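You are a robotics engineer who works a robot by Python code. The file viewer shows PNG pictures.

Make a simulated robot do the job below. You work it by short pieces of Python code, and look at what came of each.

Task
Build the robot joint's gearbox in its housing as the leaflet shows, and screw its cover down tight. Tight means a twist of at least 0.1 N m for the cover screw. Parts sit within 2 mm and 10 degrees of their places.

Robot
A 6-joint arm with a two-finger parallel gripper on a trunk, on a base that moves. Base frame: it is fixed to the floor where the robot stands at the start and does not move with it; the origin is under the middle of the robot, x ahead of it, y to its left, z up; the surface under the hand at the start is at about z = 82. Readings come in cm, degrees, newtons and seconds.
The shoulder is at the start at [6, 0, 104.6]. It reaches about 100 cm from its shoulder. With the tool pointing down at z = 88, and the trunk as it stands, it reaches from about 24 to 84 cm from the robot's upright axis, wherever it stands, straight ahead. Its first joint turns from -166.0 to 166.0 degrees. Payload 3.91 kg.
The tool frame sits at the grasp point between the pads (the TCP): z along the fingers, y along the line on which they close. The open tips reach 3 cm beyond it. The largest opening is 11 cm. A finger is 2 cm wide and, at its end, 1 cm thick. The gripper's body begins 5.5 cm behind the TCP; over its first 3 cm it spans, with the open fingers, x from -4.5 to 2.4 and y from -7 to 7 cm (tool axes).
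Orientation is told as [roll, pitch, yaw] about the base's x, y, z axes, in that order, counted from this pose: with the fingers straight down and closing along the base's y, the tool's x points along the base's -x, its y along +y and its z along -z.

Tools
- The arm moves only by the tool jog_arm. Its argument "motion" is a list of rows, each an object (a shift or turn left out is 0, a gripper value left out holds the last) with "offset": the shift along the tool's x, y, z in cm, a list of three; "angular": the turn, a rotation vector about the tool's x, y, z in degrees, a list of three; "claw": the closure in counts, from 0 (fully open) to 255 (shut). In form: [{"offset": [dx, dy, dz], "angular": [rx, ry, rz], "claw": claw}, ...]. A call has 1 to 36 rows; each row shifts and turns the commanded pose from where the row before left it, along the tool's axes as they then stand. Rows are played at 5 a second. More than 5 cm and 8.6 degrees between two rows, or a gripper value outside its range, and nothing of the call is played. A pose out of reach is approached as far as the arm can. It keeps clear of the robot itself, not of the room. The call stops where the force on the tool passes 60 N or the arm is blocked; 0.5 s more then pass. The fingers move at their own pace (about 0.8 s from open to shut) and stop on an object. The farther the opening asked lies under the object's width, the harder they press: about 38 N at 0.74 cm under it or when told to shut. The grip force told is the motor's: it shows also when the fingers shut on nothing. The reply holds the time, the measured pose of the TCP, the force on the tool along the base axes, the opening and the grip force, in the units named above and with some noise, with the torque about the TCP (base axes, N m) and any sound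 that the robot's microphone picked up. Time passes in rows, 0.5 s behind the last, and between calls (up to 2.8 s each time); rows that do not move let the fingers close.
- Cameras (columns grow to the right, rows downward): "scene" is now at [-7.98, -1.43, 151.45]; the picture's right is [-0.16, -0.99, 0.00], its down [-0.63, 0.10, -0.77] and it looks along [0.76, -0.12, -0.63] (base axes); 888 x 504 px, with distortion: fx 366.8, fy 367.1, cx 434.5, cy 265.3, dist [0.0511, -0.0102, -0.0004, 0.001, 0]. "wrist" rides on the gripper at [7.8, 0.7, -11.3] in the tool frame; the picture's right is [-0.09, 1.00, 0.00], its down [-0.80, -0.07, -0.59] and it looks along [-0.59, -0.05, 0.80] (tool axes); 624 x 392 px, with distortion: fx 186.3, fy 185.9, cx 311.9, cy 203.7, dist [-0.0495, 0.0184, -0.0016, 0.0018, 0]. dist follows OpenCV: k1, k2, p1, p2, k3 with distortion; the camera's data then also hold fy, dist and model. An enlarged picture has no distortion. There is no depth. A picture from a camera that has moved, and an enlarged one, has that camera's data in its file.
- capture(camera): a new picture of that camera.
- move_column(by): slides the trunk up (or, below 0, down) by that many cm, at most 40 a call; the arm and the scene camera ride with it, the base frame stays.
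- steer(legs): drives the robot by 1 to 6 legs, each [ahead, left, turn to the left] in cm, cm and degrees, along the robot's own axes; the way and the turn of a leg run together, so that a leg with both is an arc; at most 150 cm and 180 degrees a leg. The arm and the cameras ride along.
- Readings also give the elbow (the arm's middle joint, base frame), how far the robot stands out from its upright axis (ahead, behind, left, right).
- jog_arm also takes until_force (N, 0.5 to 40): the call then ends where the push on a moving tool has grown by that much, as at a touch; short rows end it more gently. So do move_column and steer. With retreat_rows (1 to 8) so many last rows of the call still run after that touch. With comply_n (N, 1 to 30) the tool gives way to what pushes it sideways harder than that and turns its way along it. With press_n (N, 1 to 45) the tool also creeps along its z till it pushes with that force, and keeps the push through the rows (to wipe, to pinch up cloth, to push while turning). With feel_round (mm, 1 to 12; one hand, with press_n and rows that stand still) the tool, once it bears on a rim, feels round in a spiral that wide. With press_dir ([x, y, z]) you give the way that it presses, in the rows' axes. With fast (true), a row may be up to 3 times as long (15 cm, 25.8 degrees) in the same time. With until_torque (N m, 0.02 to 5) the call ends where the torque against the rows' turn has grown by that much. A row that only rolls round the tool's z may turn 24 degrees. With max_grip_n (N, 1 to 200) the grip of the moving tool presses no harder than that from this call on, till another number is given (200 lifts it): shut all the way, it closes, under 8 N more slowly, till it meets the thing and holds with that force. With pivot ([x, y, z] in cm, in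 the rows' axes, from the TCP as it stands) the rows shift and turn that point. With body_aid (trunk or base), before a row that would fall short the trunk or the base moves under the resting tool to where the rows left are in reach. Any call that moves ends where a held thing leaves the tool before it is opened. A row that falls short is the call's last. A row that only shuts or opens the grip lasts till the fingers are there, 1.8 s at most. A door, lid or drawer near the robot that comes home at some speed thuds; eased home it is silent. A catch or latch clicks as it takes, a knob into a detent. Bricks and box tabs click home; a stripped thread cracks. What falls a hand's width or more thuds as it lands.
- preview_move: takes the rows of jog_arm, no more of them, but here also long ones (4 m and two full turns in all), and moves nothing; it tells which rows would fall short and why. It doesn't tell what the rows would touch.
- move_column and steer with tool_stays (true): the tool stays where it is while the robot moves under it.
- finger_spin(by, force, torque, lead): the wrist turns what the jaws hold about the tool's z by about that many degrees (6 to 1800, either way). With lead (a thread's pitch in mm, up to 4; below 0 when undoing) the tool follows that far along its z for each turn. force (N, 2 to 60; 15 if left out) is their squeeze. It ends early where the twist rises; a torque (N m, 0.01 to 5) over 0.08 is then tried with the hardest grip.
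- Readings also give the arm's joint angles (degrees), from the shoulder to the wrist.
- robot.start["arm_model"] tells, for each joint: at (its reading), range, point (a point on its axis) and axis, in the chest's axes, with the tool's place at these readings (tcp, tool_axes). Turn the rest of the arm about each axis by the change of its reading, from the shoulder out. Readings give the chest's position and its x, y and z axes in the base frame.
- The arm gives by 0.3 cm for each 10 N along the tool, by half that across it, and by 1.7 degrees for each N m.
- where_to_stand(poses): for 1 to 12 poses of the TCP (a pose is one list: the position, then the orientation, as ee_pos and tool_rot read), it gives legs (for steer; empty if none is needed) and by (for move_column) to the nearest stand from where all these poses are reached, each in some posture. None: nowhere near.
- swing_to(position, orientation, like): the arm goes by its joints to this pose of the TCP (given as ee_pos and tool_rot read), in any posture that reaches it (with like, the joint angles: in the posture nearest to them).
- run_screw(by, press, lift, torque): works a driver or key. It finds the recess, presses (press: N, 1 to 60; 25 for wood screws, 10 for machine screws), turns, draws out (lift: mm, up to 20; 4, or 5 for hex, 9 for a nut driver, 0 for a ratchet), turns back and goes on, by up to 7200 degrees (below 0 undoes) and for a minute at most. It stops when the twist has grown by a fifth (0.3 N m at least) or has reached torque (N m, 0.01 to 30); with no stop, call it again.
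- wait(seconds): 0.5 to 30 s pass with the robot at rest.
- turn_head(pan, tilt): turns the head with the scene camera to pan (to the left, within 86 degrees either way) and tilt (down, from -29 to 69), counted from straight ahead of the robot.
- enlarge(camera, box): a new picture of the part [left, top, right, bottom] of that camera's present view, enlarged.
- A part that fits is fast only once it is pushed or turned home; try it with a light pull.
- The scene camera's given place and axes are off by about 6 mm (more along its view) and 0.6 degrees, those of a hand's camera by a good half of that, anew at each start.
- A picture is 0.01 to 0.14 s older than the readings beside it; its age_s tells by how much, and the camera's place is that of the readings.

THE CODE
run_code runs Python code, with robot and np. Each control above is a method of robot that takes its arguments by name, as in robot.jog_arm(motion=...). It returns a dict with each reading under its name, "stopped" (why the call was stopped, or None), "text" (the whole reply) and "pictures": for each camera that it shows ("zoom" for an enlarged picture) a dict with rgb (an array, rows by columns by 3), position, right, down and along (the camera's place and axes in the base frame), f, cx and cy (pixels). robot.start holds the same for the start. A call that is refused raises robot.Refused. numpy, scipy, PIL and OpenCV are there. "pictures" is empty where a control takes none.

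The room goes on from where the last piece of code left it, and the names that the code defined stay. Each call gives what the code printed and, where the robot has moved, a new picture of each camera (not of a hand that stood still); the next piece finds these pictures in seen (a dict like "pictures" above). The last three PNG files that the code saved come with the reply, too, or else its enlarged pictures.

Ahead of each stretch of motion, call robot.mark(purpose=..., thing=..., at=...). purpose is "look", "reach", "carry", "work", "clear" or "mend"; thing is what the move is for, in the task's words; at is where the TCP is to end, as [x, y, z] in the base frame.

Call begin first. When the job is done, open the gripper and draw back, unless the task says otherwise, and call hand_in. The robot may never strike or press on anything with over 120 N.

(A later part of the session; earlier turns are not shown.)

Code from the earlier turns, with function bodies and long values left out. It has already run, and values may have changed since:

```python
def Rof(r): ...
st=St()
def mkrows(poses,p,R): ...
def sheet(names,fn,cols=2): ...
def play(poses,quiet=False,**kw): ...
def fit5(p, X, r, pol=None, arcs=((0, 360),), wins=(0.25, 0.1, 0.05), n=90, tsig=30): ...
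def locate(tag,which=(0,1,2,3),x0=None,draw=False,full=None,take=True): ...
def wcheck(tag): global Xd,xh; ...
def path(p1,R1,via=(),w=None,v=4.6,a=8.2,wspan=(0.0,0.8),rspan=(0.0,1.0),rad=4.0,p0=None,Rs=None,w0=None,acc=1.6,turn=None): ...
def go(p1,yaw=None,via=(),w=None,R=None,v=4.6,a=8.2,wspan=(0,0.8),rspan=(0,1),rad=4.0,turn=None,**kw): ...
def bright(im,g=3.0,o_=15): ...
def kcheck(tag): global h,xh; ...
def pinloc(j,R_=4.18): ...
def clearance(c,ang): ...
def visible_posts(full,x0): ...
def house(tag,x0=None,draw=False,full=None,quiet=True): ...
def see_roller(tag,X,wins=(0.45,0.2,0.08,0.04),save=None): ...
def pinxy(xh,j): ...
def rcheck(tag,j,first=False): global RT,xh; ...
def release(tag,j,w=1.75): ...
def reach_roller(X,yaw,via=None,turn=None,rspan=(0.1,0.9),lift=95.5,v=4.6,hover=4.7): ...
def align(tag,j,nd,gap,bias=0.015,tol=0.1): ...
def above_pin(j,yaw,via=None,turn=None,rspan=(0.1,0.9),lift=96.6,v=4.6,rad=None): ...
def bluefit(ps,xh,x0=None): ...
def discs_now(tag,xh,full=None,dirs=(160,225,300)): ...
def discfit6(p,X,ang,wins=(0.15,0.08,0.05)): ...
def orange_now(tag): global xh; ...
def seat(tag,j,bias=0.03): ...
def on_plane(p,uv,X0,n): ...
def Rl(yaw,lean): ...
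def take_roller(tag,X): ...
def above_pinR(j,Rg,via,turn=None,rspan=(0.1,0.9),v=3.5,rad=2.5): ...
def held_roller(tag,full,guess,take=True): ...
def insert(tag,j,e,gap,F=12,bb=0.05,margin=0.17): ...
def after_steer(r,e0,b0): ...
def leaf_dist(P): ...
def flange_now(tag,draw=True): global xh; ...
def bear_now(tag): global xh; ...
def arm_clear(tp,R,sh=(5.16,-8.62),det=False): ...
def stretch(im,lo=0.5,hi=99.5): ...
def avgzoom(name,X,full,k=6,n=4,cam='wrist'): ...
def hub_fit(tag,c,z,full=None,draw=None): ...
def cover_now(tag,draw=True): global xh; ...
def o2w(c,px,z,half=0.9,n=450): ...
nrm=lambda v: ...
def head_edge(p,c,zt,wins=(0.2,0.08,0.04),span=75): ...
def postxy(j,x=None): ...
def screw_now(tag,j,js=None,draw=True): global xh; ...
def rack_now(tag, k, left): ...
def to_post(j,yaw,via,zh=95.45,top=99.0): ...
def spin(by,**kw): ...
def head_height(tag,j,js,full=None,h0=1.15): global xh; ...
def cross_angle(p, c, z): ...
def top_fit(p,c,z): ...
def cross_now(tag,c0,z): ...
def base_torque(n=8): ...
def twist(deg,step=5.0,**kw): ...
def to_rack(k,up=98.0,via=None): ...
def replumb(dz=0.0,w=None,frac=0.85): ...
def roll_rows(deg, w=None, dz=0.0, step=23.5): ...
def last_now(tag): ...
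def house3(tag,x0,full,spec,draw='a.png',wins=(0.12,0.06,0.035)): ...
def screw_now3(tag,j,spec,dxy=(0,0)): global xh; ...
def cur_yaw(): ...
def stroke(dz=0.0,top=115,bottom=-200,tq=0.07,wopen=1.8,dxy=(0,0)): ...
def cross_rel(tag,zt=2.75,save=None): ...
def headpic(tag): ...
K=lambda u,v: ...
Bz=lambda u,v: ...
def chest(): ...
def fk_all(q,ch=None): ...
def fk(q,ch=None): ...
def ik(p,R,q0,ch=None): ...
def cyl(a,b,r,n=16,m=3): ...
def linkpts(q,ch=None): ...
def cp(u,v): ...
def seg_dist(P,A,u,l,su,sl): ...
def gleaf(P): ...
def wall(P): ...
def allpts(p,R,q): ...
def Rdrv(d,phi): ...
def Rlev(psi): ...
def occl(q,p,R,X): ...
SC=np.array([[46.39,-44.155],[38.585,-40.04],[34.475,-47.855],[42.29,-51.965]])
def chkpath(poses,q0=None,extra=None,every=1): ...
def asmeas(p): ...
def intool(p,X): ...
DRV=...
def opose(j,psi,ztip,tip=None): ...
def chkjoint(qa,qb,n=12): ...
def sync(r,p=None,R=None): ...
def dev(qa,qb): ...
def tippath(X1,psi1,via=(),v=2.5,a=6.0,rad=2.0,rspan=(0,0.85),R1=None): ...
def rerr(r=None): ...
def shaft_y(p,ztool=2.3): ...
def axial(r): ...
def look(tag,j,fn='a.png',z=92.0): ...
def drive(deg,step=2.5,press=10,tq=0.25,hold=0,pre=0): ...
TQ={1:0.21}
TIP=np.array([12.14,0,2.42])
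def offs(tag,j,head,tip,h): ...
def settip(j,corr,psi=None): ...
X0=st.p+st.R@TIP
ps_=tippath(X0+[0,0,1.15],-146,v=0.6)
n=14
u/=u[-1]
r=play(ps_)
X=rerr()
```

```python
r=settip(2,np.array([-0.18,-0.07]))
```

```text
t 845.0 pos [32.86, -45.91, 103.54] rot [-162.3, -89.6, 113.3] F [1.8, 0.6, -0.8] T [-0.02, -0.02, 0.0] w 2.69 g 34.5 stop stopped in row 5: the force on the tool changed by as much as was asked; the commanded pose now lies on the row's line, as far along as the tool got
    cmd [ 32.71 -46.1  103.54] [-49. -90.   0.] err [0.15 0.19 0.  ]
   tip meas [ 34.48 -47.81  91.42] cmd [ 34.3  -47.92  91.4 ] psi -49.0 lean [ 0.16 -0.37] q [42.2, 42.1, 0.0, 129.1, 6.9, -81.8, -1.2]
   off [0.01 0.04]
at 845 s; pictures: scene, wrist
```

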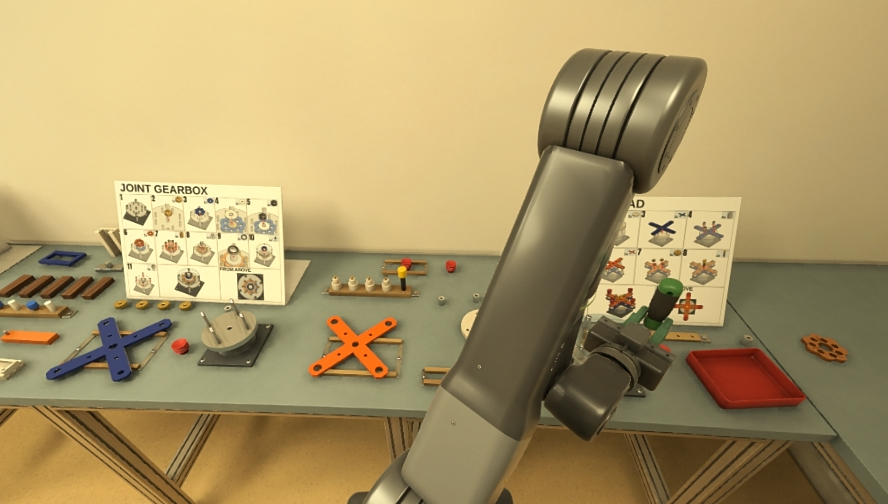

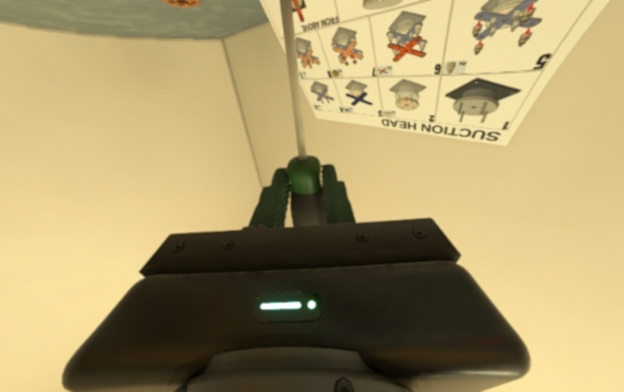

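```python
r=drive(14,step=2.0,press=12,tq=0.3,pre=2)
Xm=np.array(r['ee_pos'])+Rof(r)@TIP
if 91.05<Xm[2]<91.3 and not r['stopped'] and axial(r)>0.07:
    r=drive(36,step=2.0,press=12,tq=0.15)
look('d19',2)
```

```text
t 847.9 F [-0.2, 0.0, 9.8] T [-0.16, -0.09, 0.18] axial 0.184 w 2.69 stop: None
   tip meas [ 34.6  -47.72  91.09] cmd [ 34.6  -47.72  91.09] psi -62.1 lean [ 0.54 -0.59] q [32.8, 41.8, 0.0, 124.1, 30.2, -78.5, -6.8]
t 851.5 F [0.6, 0.0, -0.6] T [0.09, -0.01, 0.07] axial 0.055 w 2.69 stop: stopped in row 16: the torque grew by the amount asked; the commanded pose is now the measured one
   tip meas [ 34.45 -47.93  91.29] cmd [ 34.45 -47.93  91.29] psi -91.1 lean [ 0.29 -0.41] q [24.5, 41.9, 0.0, 107.9, 69.3, -78.9, -27.7]
at 852 s; pictures: scene, wrist, a.png
```

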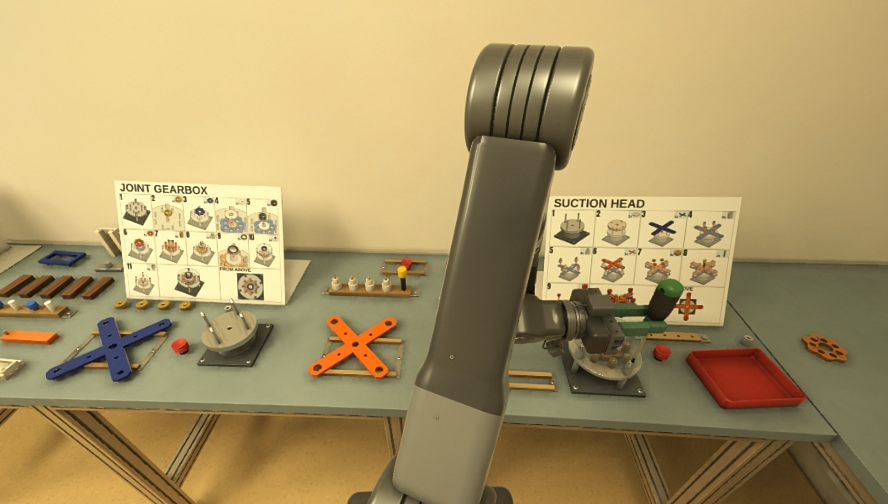

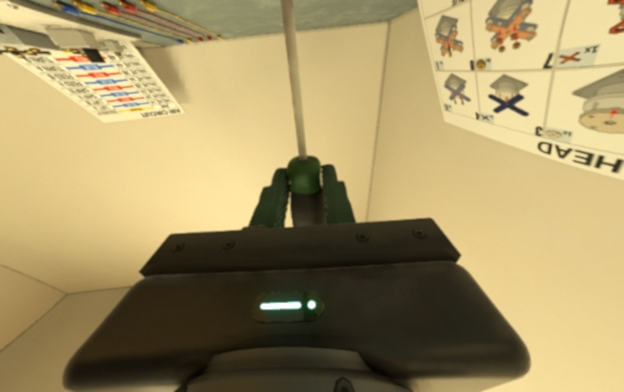

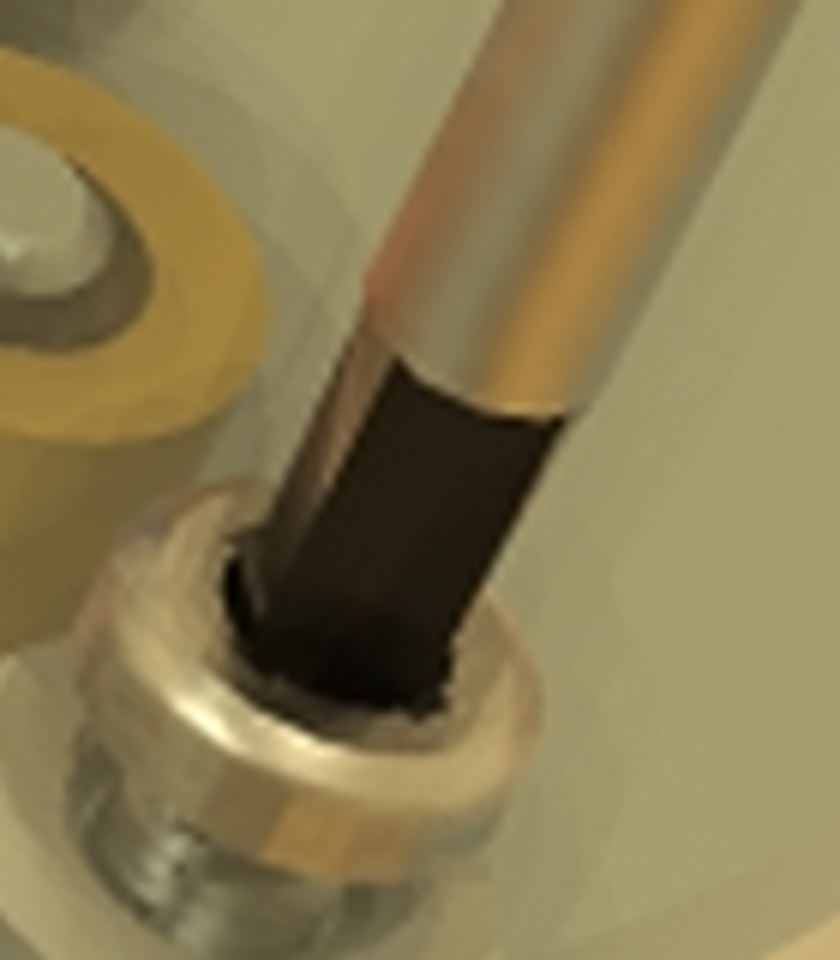

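```python
TQ[2]=0.18
X0=st.p+st.R@TIP
robot.mark(purpose='carry',thing='screwdriver',at=[float(x) for x in opose(3,-61,92.0)[0]])
ps_=tippath(np.r_[SC[3],92.0],-61,via=[X0+[0,0,1.7],np.r_[SC[3],92.9]],v=1.8,rad=1.0,rspan=(0.12,0.9))
chkpath(ps_,extra=DRV,every=3)
r=play(ps_); X=rerr(); print('off',(X[:2]-SC[3]).round(2))
a=look('d20',3,None); b=look('d20b',2,None); sheet([a,b],'a.png')
```

```text
0 [ 34.6 -45.5 104.8] [ 25.  40.   0. 108.  69. -78. -30.] dq 2 lim 37 e 0.00 gl 55.4 sl 21.0 wall 34.6 minz 92.6
3 [ 38.  -47.8 105.1] [ 28.  39.   0. 111.  49. -69. -22.] dq 7 lim 41 e 0.00 gl 57.0 sl 18.1 wall 36.9 minz 92.9
6 [ 41.1 -49.8 104.1] [ 33.  42.   0. 111.  31. -66. -14.] dq 2 lim 41 e 0.00 gl 59.1 sl 14.5 wall 33.8 minz 91.9
t 853.8 pos [41.18, -49.87, 104.17] rot [147.7, -89.6, 151.0] F [0.7, 0.1, -0.7] T [0.05, 0.02, 0.0] w 2.69 g 34.3 stop 
    cmd [ 41.12 -49.85 104.14] [-61. -90.   0.] err [ 0.06 -0.02  0.03]
   tip meas [ 42.42 -52.03  92.04] cmd [ 42.29 -51.96  92.  ] psi -61.3 lean [ 0.35 -0.19] q [32.3, 42.0, 0.0, 110.5, 32.0, -66.5, -14.0]
off [ 0.13 -0.07]
at 854 s; pictures: scene, wrist, a.png
```

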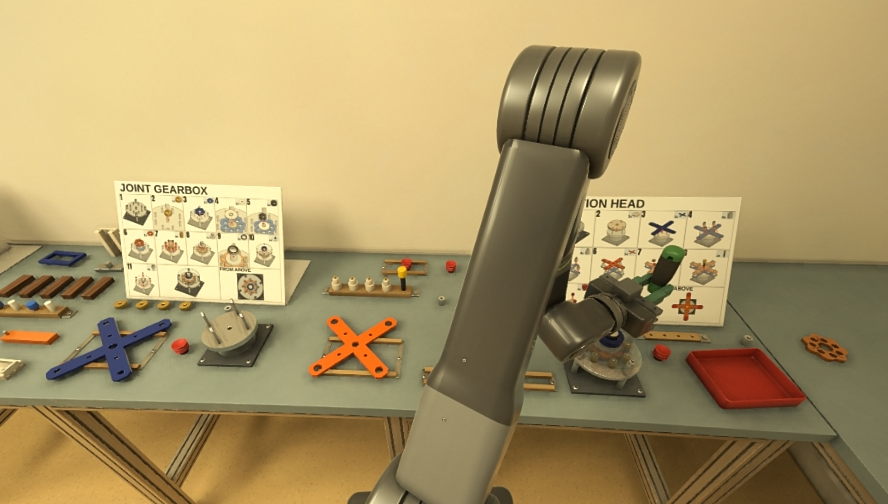

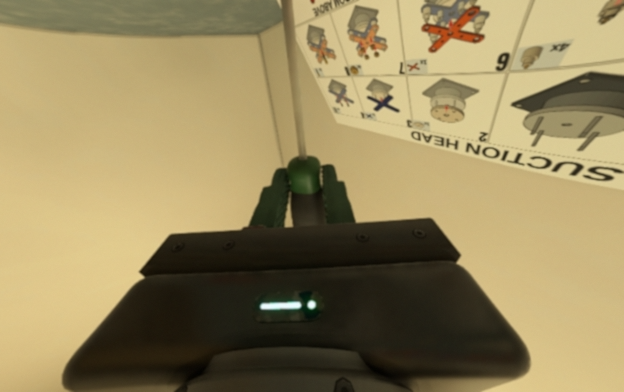

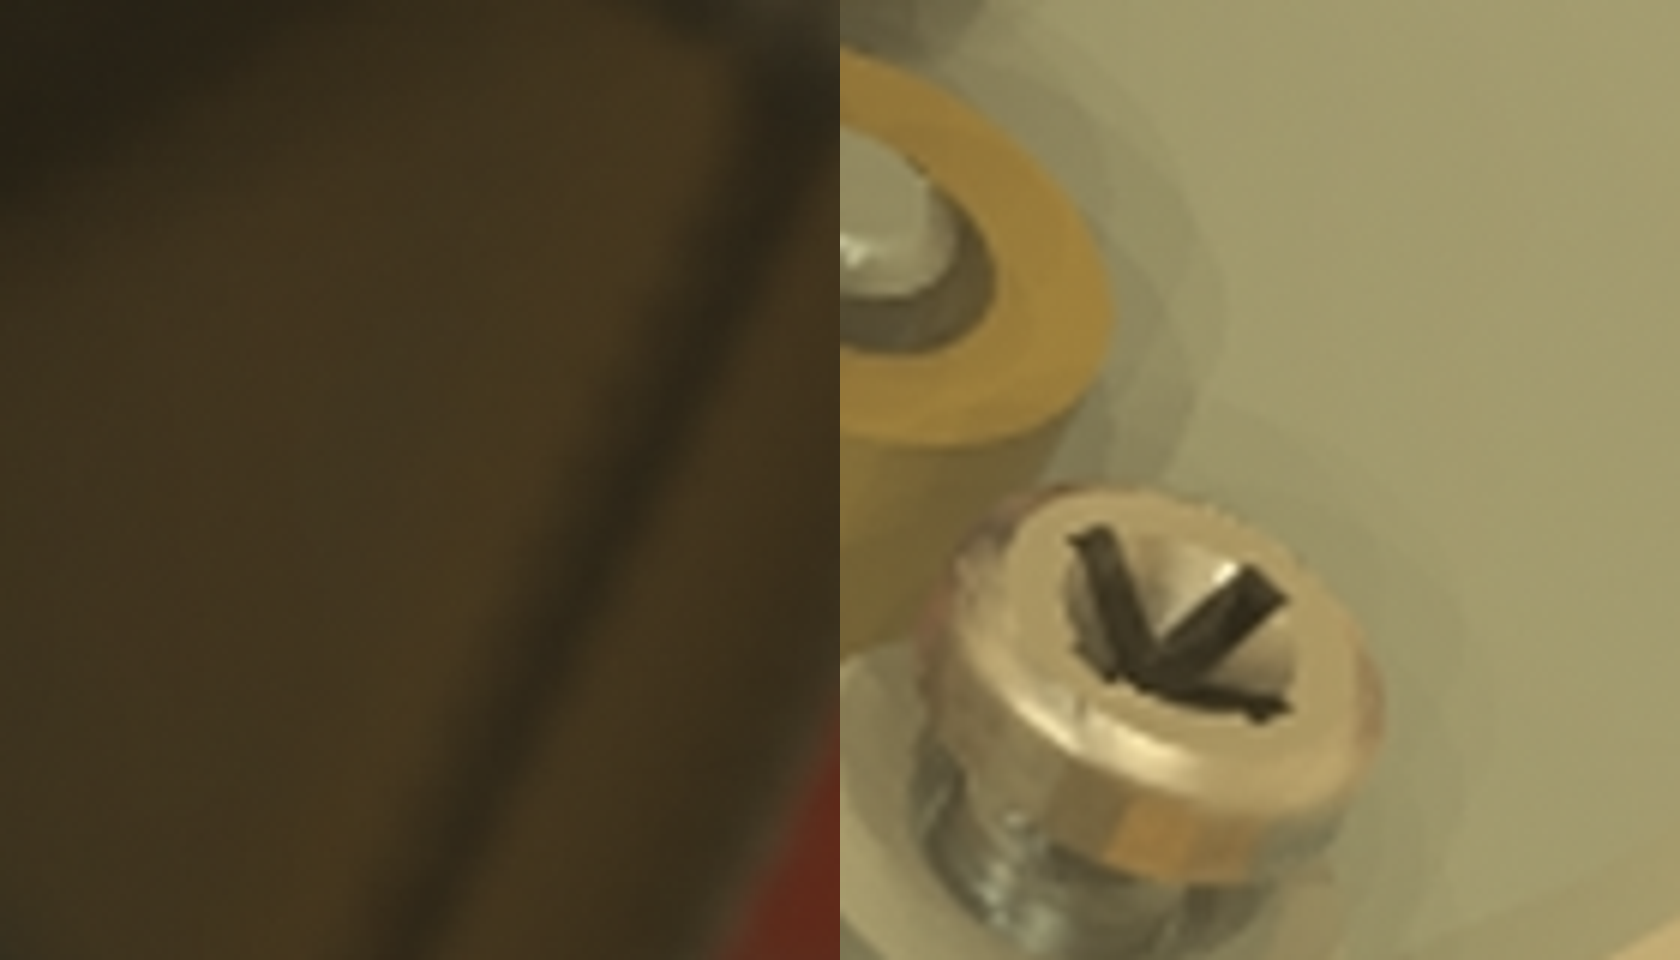

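```python
robot.mark(purpose='work',thing='cover screw',at=[float(x) for x in opose(3,-100,91.2)[0]])
r=settip(3,np.array([-0.09,0.07]))
Xm=np.array(r['ee_pos'])+Rof(r)@TIP
if r['stopped'] and 91.15<Xm[2]<91.48:
    r=drive(24,step=2.0,press=12,tq=0.3,pre=2)
look('d21',3)
```

```text
t 855.4 pos [41.13, -49.64, 103.43] rot [133.3, -89.6, 165.3] F [0.3, -0.3, -1.7] T [0.06, -0.03, 0.02] w 2.69 g 34.7 stop stopped in row 5: the force on the tool changed by as much as was asked; the commanded pose now lies on the row's line, as far along as the tool got
    cmd [ 41.03 -49.78 103.43] [-61. -90.   0.] err [0.1  0.14 0.  ]
   tip meas [ 42.37 -51.79  91.3 ] cmd [ 42.2  -51.9   91.29] psi -61.4 lean [ 0.39 -0.1 ] q [32.2, 43.2, 0.0, 110.6, 31.8, -67.6, -13.2]
   off [0.08 0.18]
t 858.7 F [0.8, 1.2, 9.4] T [-0.11, -0.06, 0.12] axial 0.097 w 2.69 stop: None
   tip meas [ 42.27 -51.93  91.22] cmd [ 42.27 -51.93  91.22] psi -84.9 lean [ 0.18 -0.57] q [26.0, 45.3, 0.0, 97.4, 64.1, -72.3, -32.8]
at 859 s; pictures: scene, wrist, a.png
```

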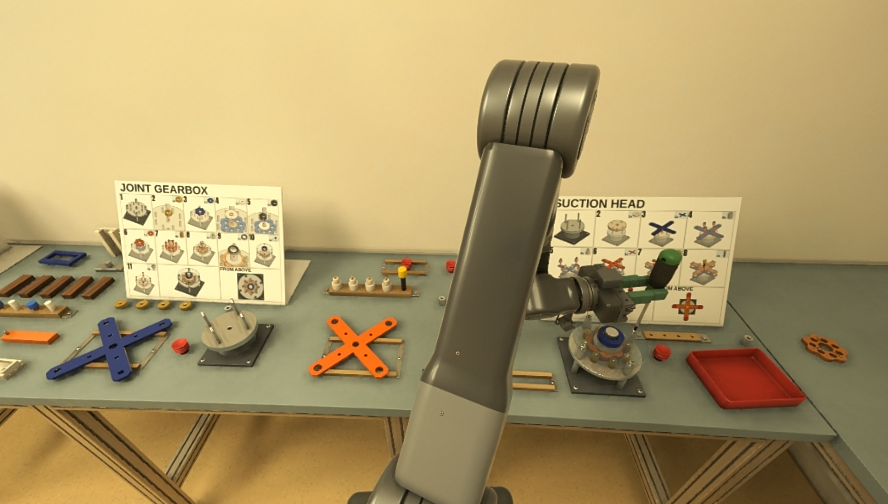

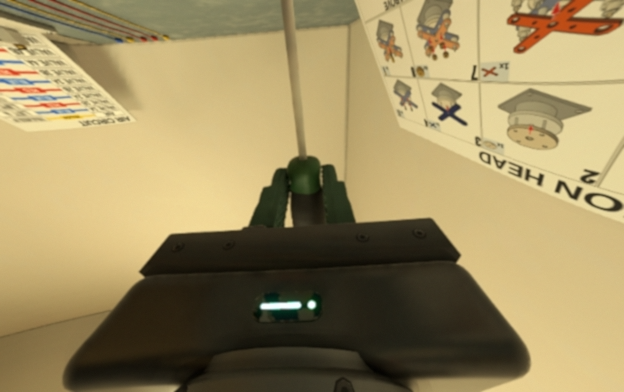

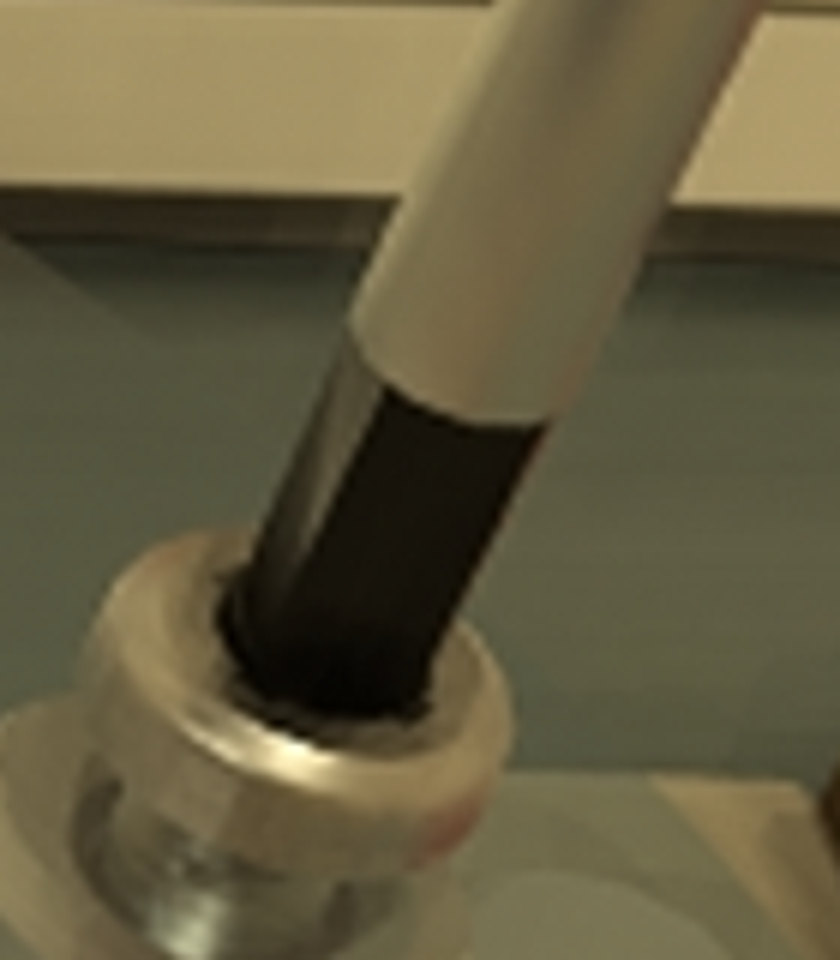

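```python
r=drive(44,step=2.5,press=12,tq=0.17)
look('d22',3)
```

```text
t 863.4 F [-0.9, 0.7, 10.3] T [-0.04, 0.19, 0.26] axial 0.289 w 2.69 stop: None
   tip meas [ 42.4  -52.12  91.19] cmd [ 42.4  -52.12  91.19] psi -128.4 lean [-0.34 -0.72] q [26.7, 56.7, 0.0, 66.5, 95.9, -100.3, -56.1]
at 863 s; pictures: scene, wrist, a.png
```

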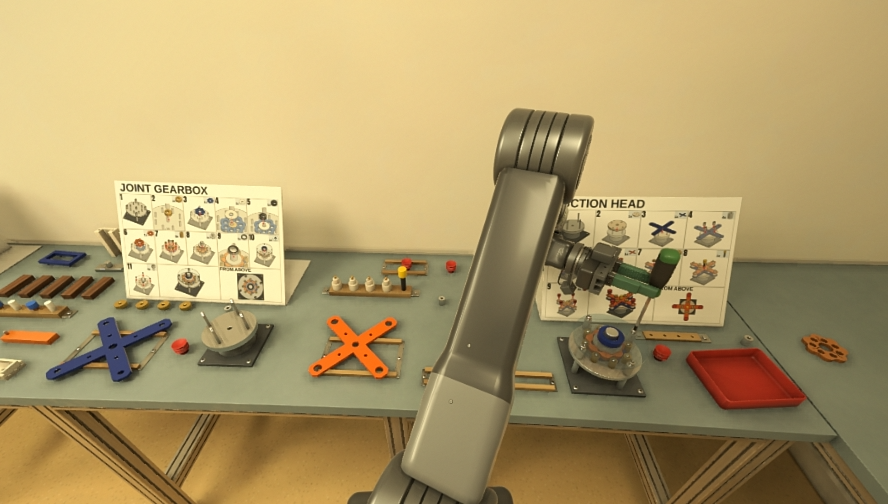

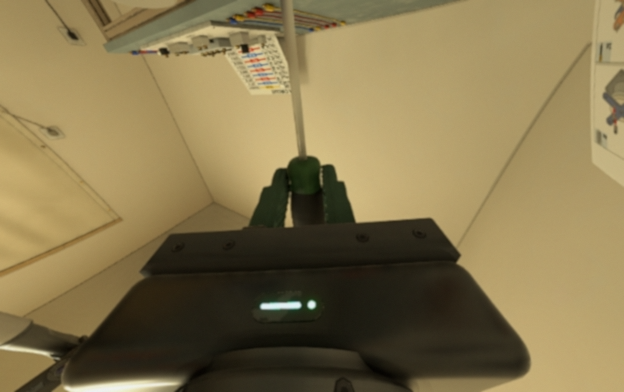

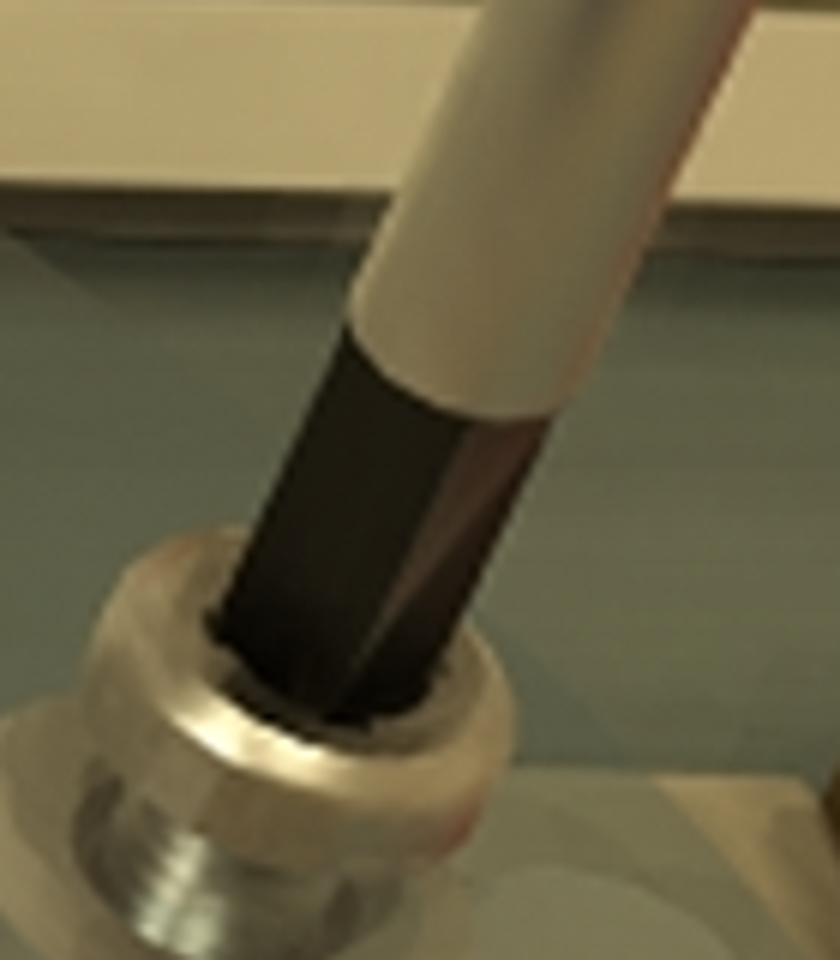

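```python
TQ[3]=0.27
st.R=Rlev(-129.0); st.p=np.r_[42.38,-51.98,90.9]-st.R@TIP
X0=st.p+st.R@TIP
robot.mark(purpose='carry',thing='screwdriver',at=[float(x) for x in opose(0,-45,92.0)[0]])
ps_=tippath(np.r_[SC[0],92.0],-45,via=[X0+[0,0,2.0],np.r_[SC[0],92.9]],v=1.8,a=7.5,rad=1.0,rspan=(0.1,0.95))
chkpath(ps_,extra=DRV,every=3)
r=play(ps_); X=rerr(); print('off',(X[:2]-SC[0]).round(2))
a=look('d23',0,None); b=look('d23b',3,None); sheet([a,b],'a.png')
```

```text
0 [ 43.9 -50.1 103.7] [  27.   56.    0.   66.   96. -100.  -57.] dq 1 lim 15 e 0.00 gl 57.1 sl 4.9 wall 14.7 minz 91.5
3 [ 43.9 -48.4 105. ] [ 24.  49.   0.  79.  88. -88. -51.] dq 5 lim 27 e 0.00 gl 54.8 sl 9.0 wall 19.4 minz 92.8
6 [ 44.1 -46.1 105. ] [ 21.  44.   0.  94.  74. -76. -40.] dq 6 lim 39 e 0.00 gl 52.9 sl 13.1 wall 26.0 minz 92.8
9 [ 44.3 -44.2 105. ] [ 21.  40.   0. 107.  52. -68. -26.] dq 8 lim 45 e 0.00 gl 52.2 sl 12.8 wall 31.2 minz 92.8
12 [ 44.6 -42.6 104.8] [ 26.  40.   0. 117.  22. -69.  -9.] dq 11 lim 35 e 0.00 gl 55.5 sl 12.0 wall 30.8 minz 92.6
13 [ 44.7 -42.4 104.1] [ 26.  41.   0. 118.  20. -70.  -7.] dq 2 lim 34 e 0.00 gl 55.6 sl 11.6 wall 30.8 minz 91.9
t 866.5 pos [44.54, -42.22, 104.07] rot [108.6, -89.9, -153.7] F [0.2, -0.1, -1.5] T [0.0, 0.05, 0.01] w 2.68 g 34.6 stop 
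    cmd [ 44.68 -42.44 104.14] [-45. -90.   0.] err [-0.14  0.22 -0.07]
   tip meas [ 46.27 -43.92  91.93] cmd [ 46.39 -44.16  92.  ] psi -45.1 lean [0.09 0.04] q [26.1, 41.2, 0.0, 118.2, 20.0, -70.6, -6.9]
off [-0.12  0.23]
at 867 s; pictures: scene, wrist, a.png
```

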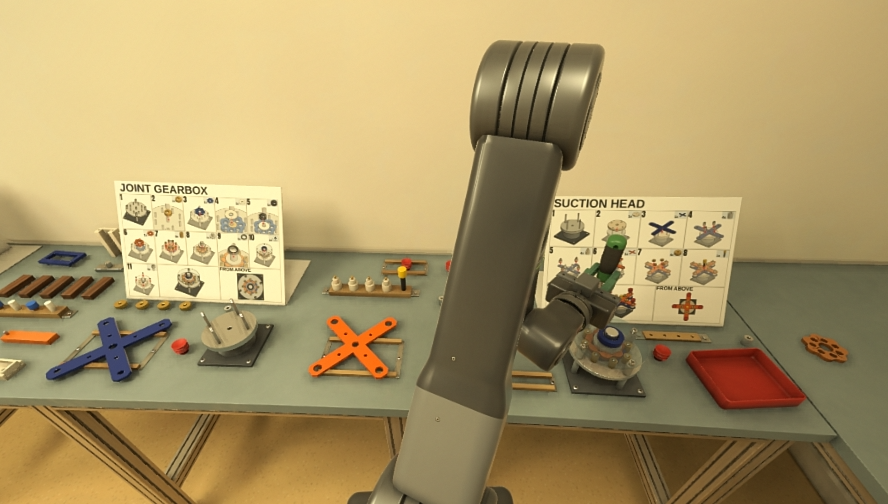

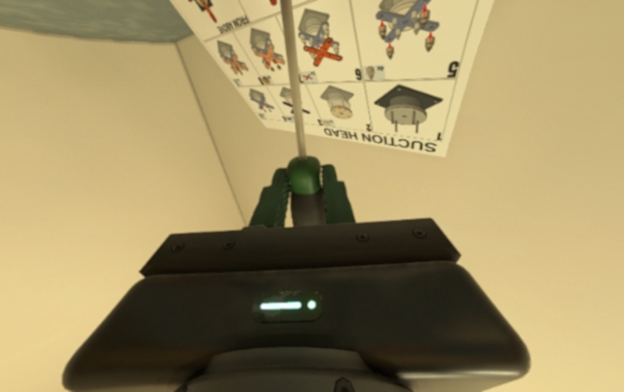

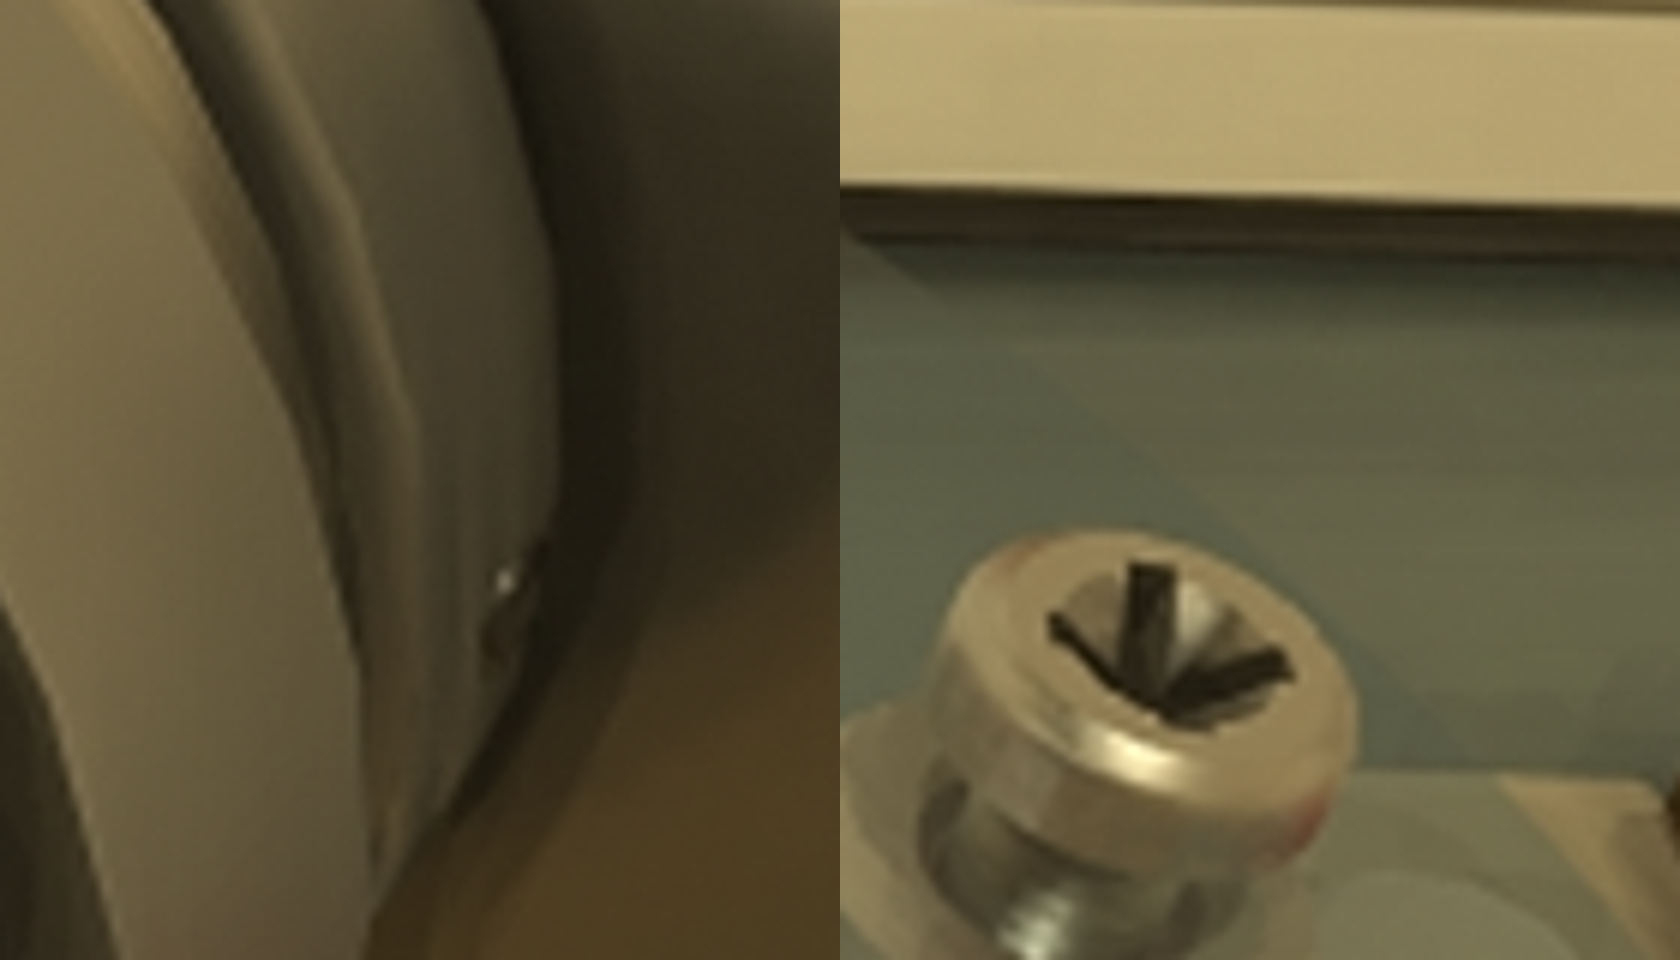

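```python
robot.mark(purpose='work',thing='cover screw',at=[float(x) for x in opose(0,-90,91.2)[0]])
r=settip(0,np.array([0.14,-0.19]))
Xm=np.array(r['ee_pos'])+Rof(r)@TIP
if r['stopped'] and 91.15<Xm[2]<91.48:
    r=drive(36,step=2.5,press=12,tq=0.3,pre=2)
look('d24',0)
```

```text
t 868.0 pos [44.75, -42.6, 103.49] rot [109.2, -90.0, -154.3] F [0.4, 0.4, 0.0] T [0.08, -0.01, -0.02] w 2.68 g 34.6 stop stopped in row 5: the force on the tool changed by as much as was asked; the commanded pose now lies on the row's line, as far along as the tool got
    cmd [ 44.82 -42.63 103.49] [-45. -90.   0.] err [-0.07  0.03  0.  ]
   tip meas [ 46.46 -44.31  91.35] cmd [ 46.53 -44.34  91.35] psi -45.1 lean [0. 0.] q [26.4, 42.1, 0.0, 117.7, 19.8, -71.0, -6.6]
   off [ 0.07 -0.16]
t 871.9 F [-0.4, 2.3, 12.5] T [-0.01, 0.0, 0.15] axial 0.15 w 2.68 stop: None
   tip meas [ 46.4  -44.21  91.18] cmd [ 46.4  -44.21  91.18] psi -80.8 lean [ 0.27 -0.54] q [15.5, 44.9, 0.0, 98.4, 69.5, -76.1, -33.8]
at 872 s; pictures: scene, wrist, a.png
```

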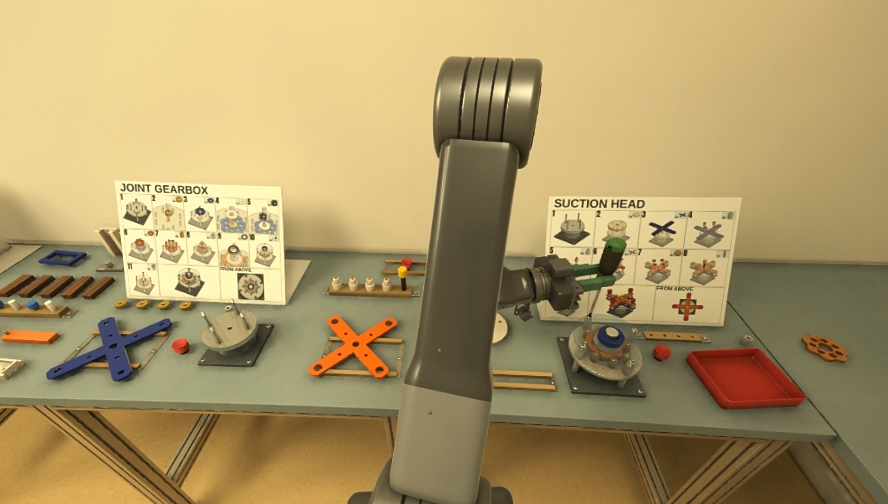

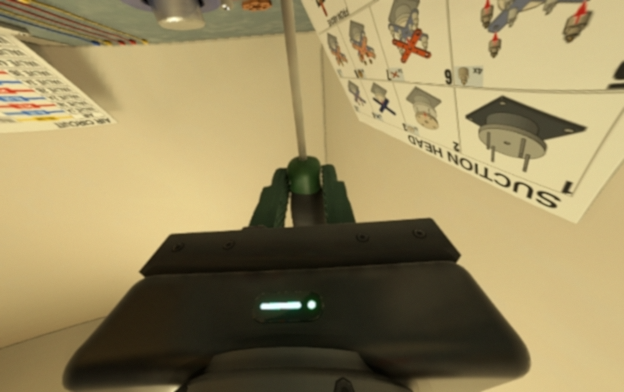

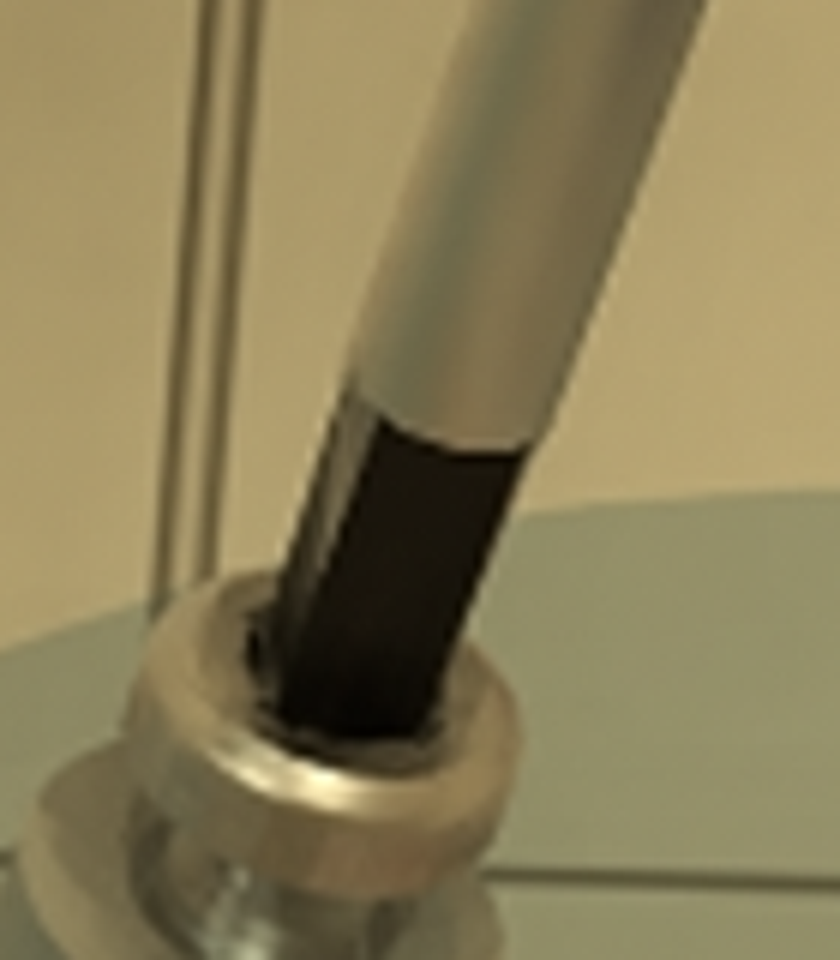

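```python
r=drive(30,step=2.5,press=12,tq=0.16)
look('d25',0)
```

```text
t 874.5 F [0.0, 3.4, 10.8] T [0.02, 0.19, 0.15] axial 0.18 w 2.68 stop: None
   tip meas [ 46.39 -44.27  91.2 ] cmd [ 46.39 -44.27  91.2 ] psi -110.7 lean [ 0.03 -0.5 ] q [16.1, 51.9, 0.0, 78.0, 92.6, -93.8, -49.8]
at 875 s; pictures: scene, wrist, a.png
```

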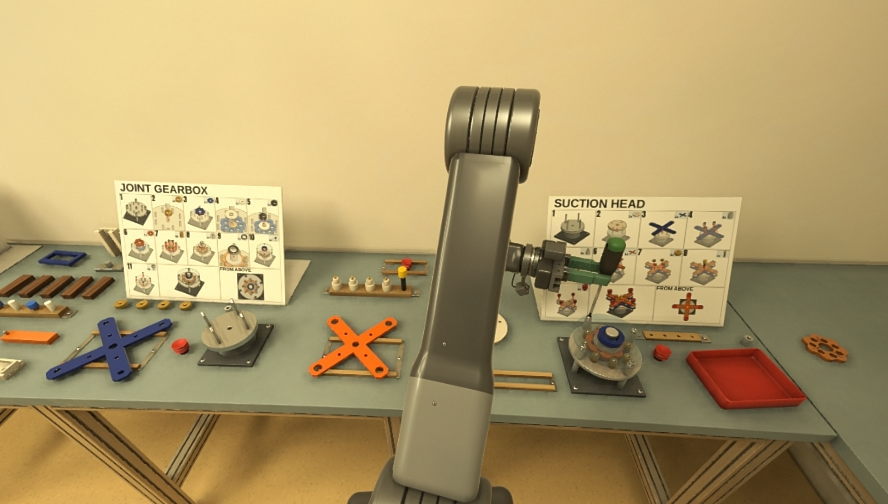

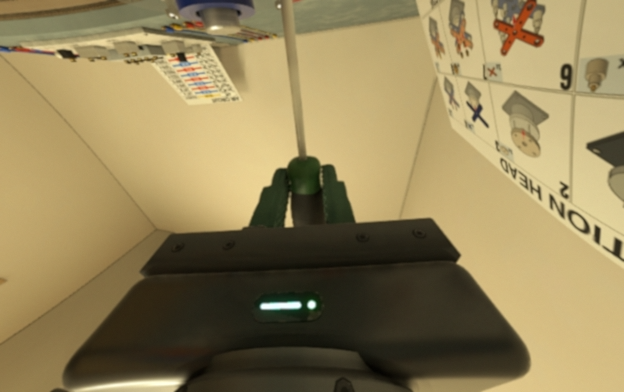

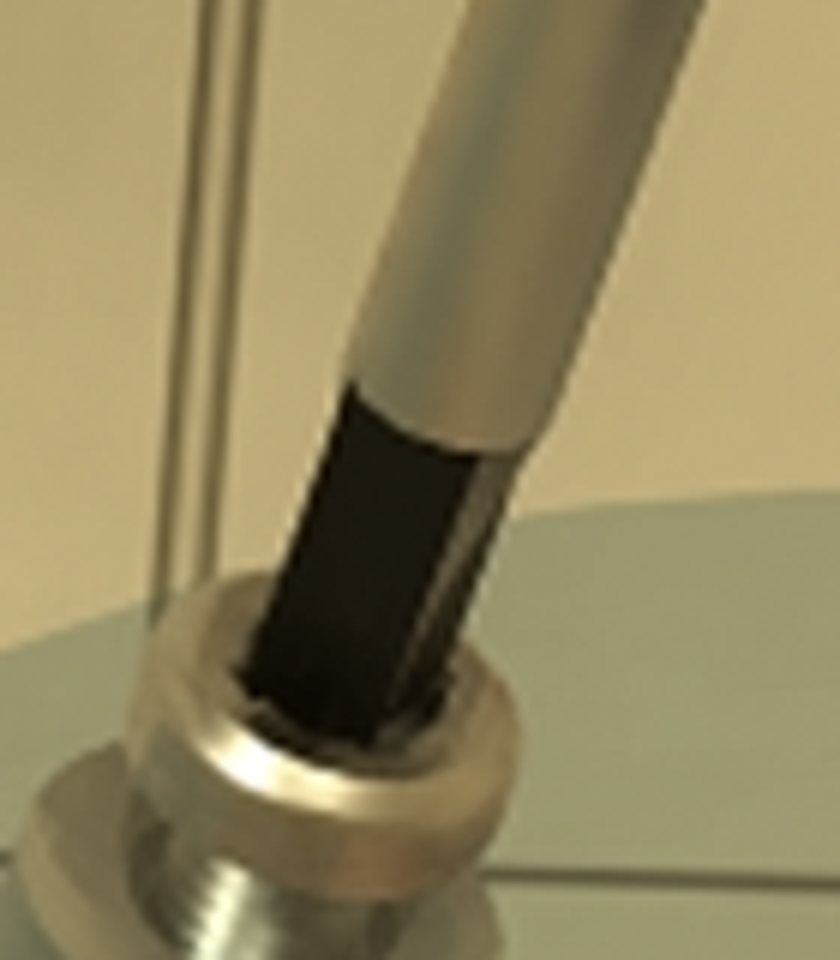

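```python
r=drive(16,step=2.0,press=12,tq=0.16)
look('d26',0)
```

```text
t 876.5 F [-0.3, 2.0, 12.9] T [0.07, 0.29, 0.28] axial 0.318 w 2.68 stop: None
   tip meas [ 46.25 -44.34  91.14] cmd [ 46.25 -44.34  91.14] psi -126.8 lean [-0.39 -0.32] q [18.4, 56.9, 0.0, 66.0, 99.8, -105.6, -55.9]
at 877 s; pictures: scene, wrist, a.png
```

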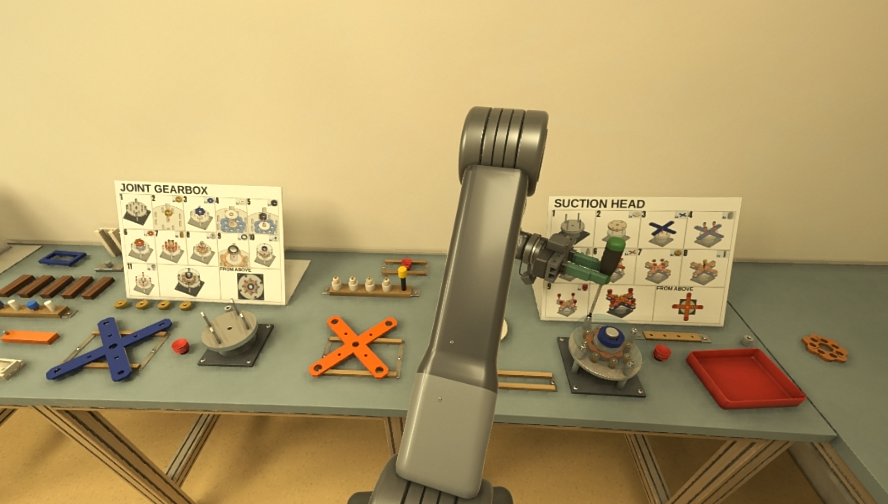

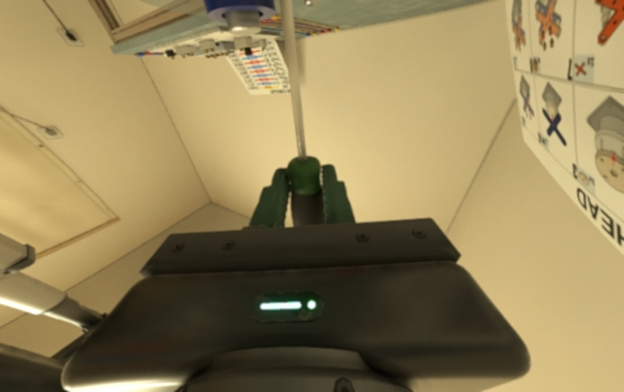

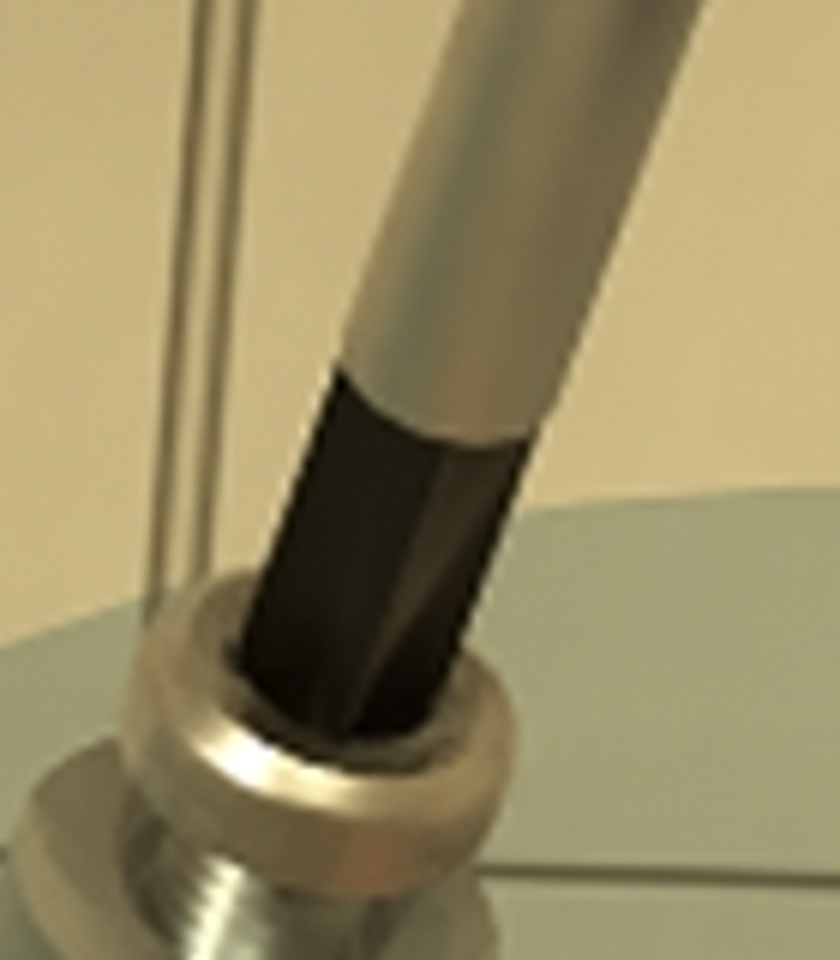

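```python
TQ[0]=0.30
st.R=Rlev(-127.0); st.p=np.r_[46.25,-44.0,90.85]-st.R@TIP
X0=st.p+st.R@TIP
robot.mark(purpose='carry',thing='screwdriver',at=[float(x) for x in opose(1,-33,92.0)[0]])
ps_=tippath(np.r_[SC[1],92.0],-33,via=[X0+[0,0,2.1],np.r_[SC[1],92.9]],v=1.8,a=7.5,rad=1.0,rspan=(0.1,0.95))
chkpath(ps_,extra=DRV,every=3)
print(robot.preview_move(motion=mkrows(ps_,st.p,st.R))['text'])
r=play(ps_); X=rerr(); print('off',(X[:2]-SC[1]).round(2))
a=look('d27',1,None); b=look('d27b',0,None); sheet([a,b],'a.png')
```

```text
0 [ 47.7 -42.1 103.6] [  18.   56.    0.   66.  100. -106.  -56.] dq 0 lim 9 e 0.00 gl 48.2 sl 4.6 wall 12.0 minz 91.4
3 [ 46.  -41.2 105.1] [ 16.  48.   0.  81.  92. -93. -50.] dq 7 lim 22 e 0.00 gl 47.5 sl 9.8 wall 18.5 minz 92.9
6 [ 43.1 -40.  105.1] [ 14.  41.   0. 100.  76. -79. -37.] dq 6 lim 36 e 0.00 gl 47.7 sl 14.7 wall 28.4 minz 92.9
9 [ 40.2 -39.3 105.1] [ 16.  37.   0. 117.  50. -73. -19.] dq 10 lim 35 e 0.00 gl 50.6 sl 16.6 wall 35.7 minz 92.9
12 [ 37.5 -38.8 105. ] [ 28.  38.   0. 131.  13. -80.  -2.] dq 14 lim 21 e 0.00 gl 58.1 sl 18.4 wall 38.3 minz 92.8
14 [ 36.6 -38.7 104.1] [ 37.  41.   0. 135.  -4. -86.   0.] dq 2 lim 17 e 0.00 gl 61.3 sl 18.6 wall 39.3 minz 91.9
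every row is in reach
t 879.9 pos [36.91, -39.07, 104.11] rot [29.9, -89.8, -63.0] F [0.3, -0.3, -0.6] T [0.01, 0.03, 0.0] w 2.68 g 34.4 stop 
    cmd [ 36.56 -38.72 104.14] [-33. -90.   0.] err [ 0.35 -0.35 -0.03]
   tip meas [ 38.92 -40.35  91.96] cmd [ 38.58 -40.04  92.  ] psi -33.1 lean [-0.09  0.18] q [37.0, 40.6, 0.0, 134.4, -3.9, -85.1, 0.3]
off [ 0.33 -0.31]
at 880 s; pictures: scene, wrist, a.png
```

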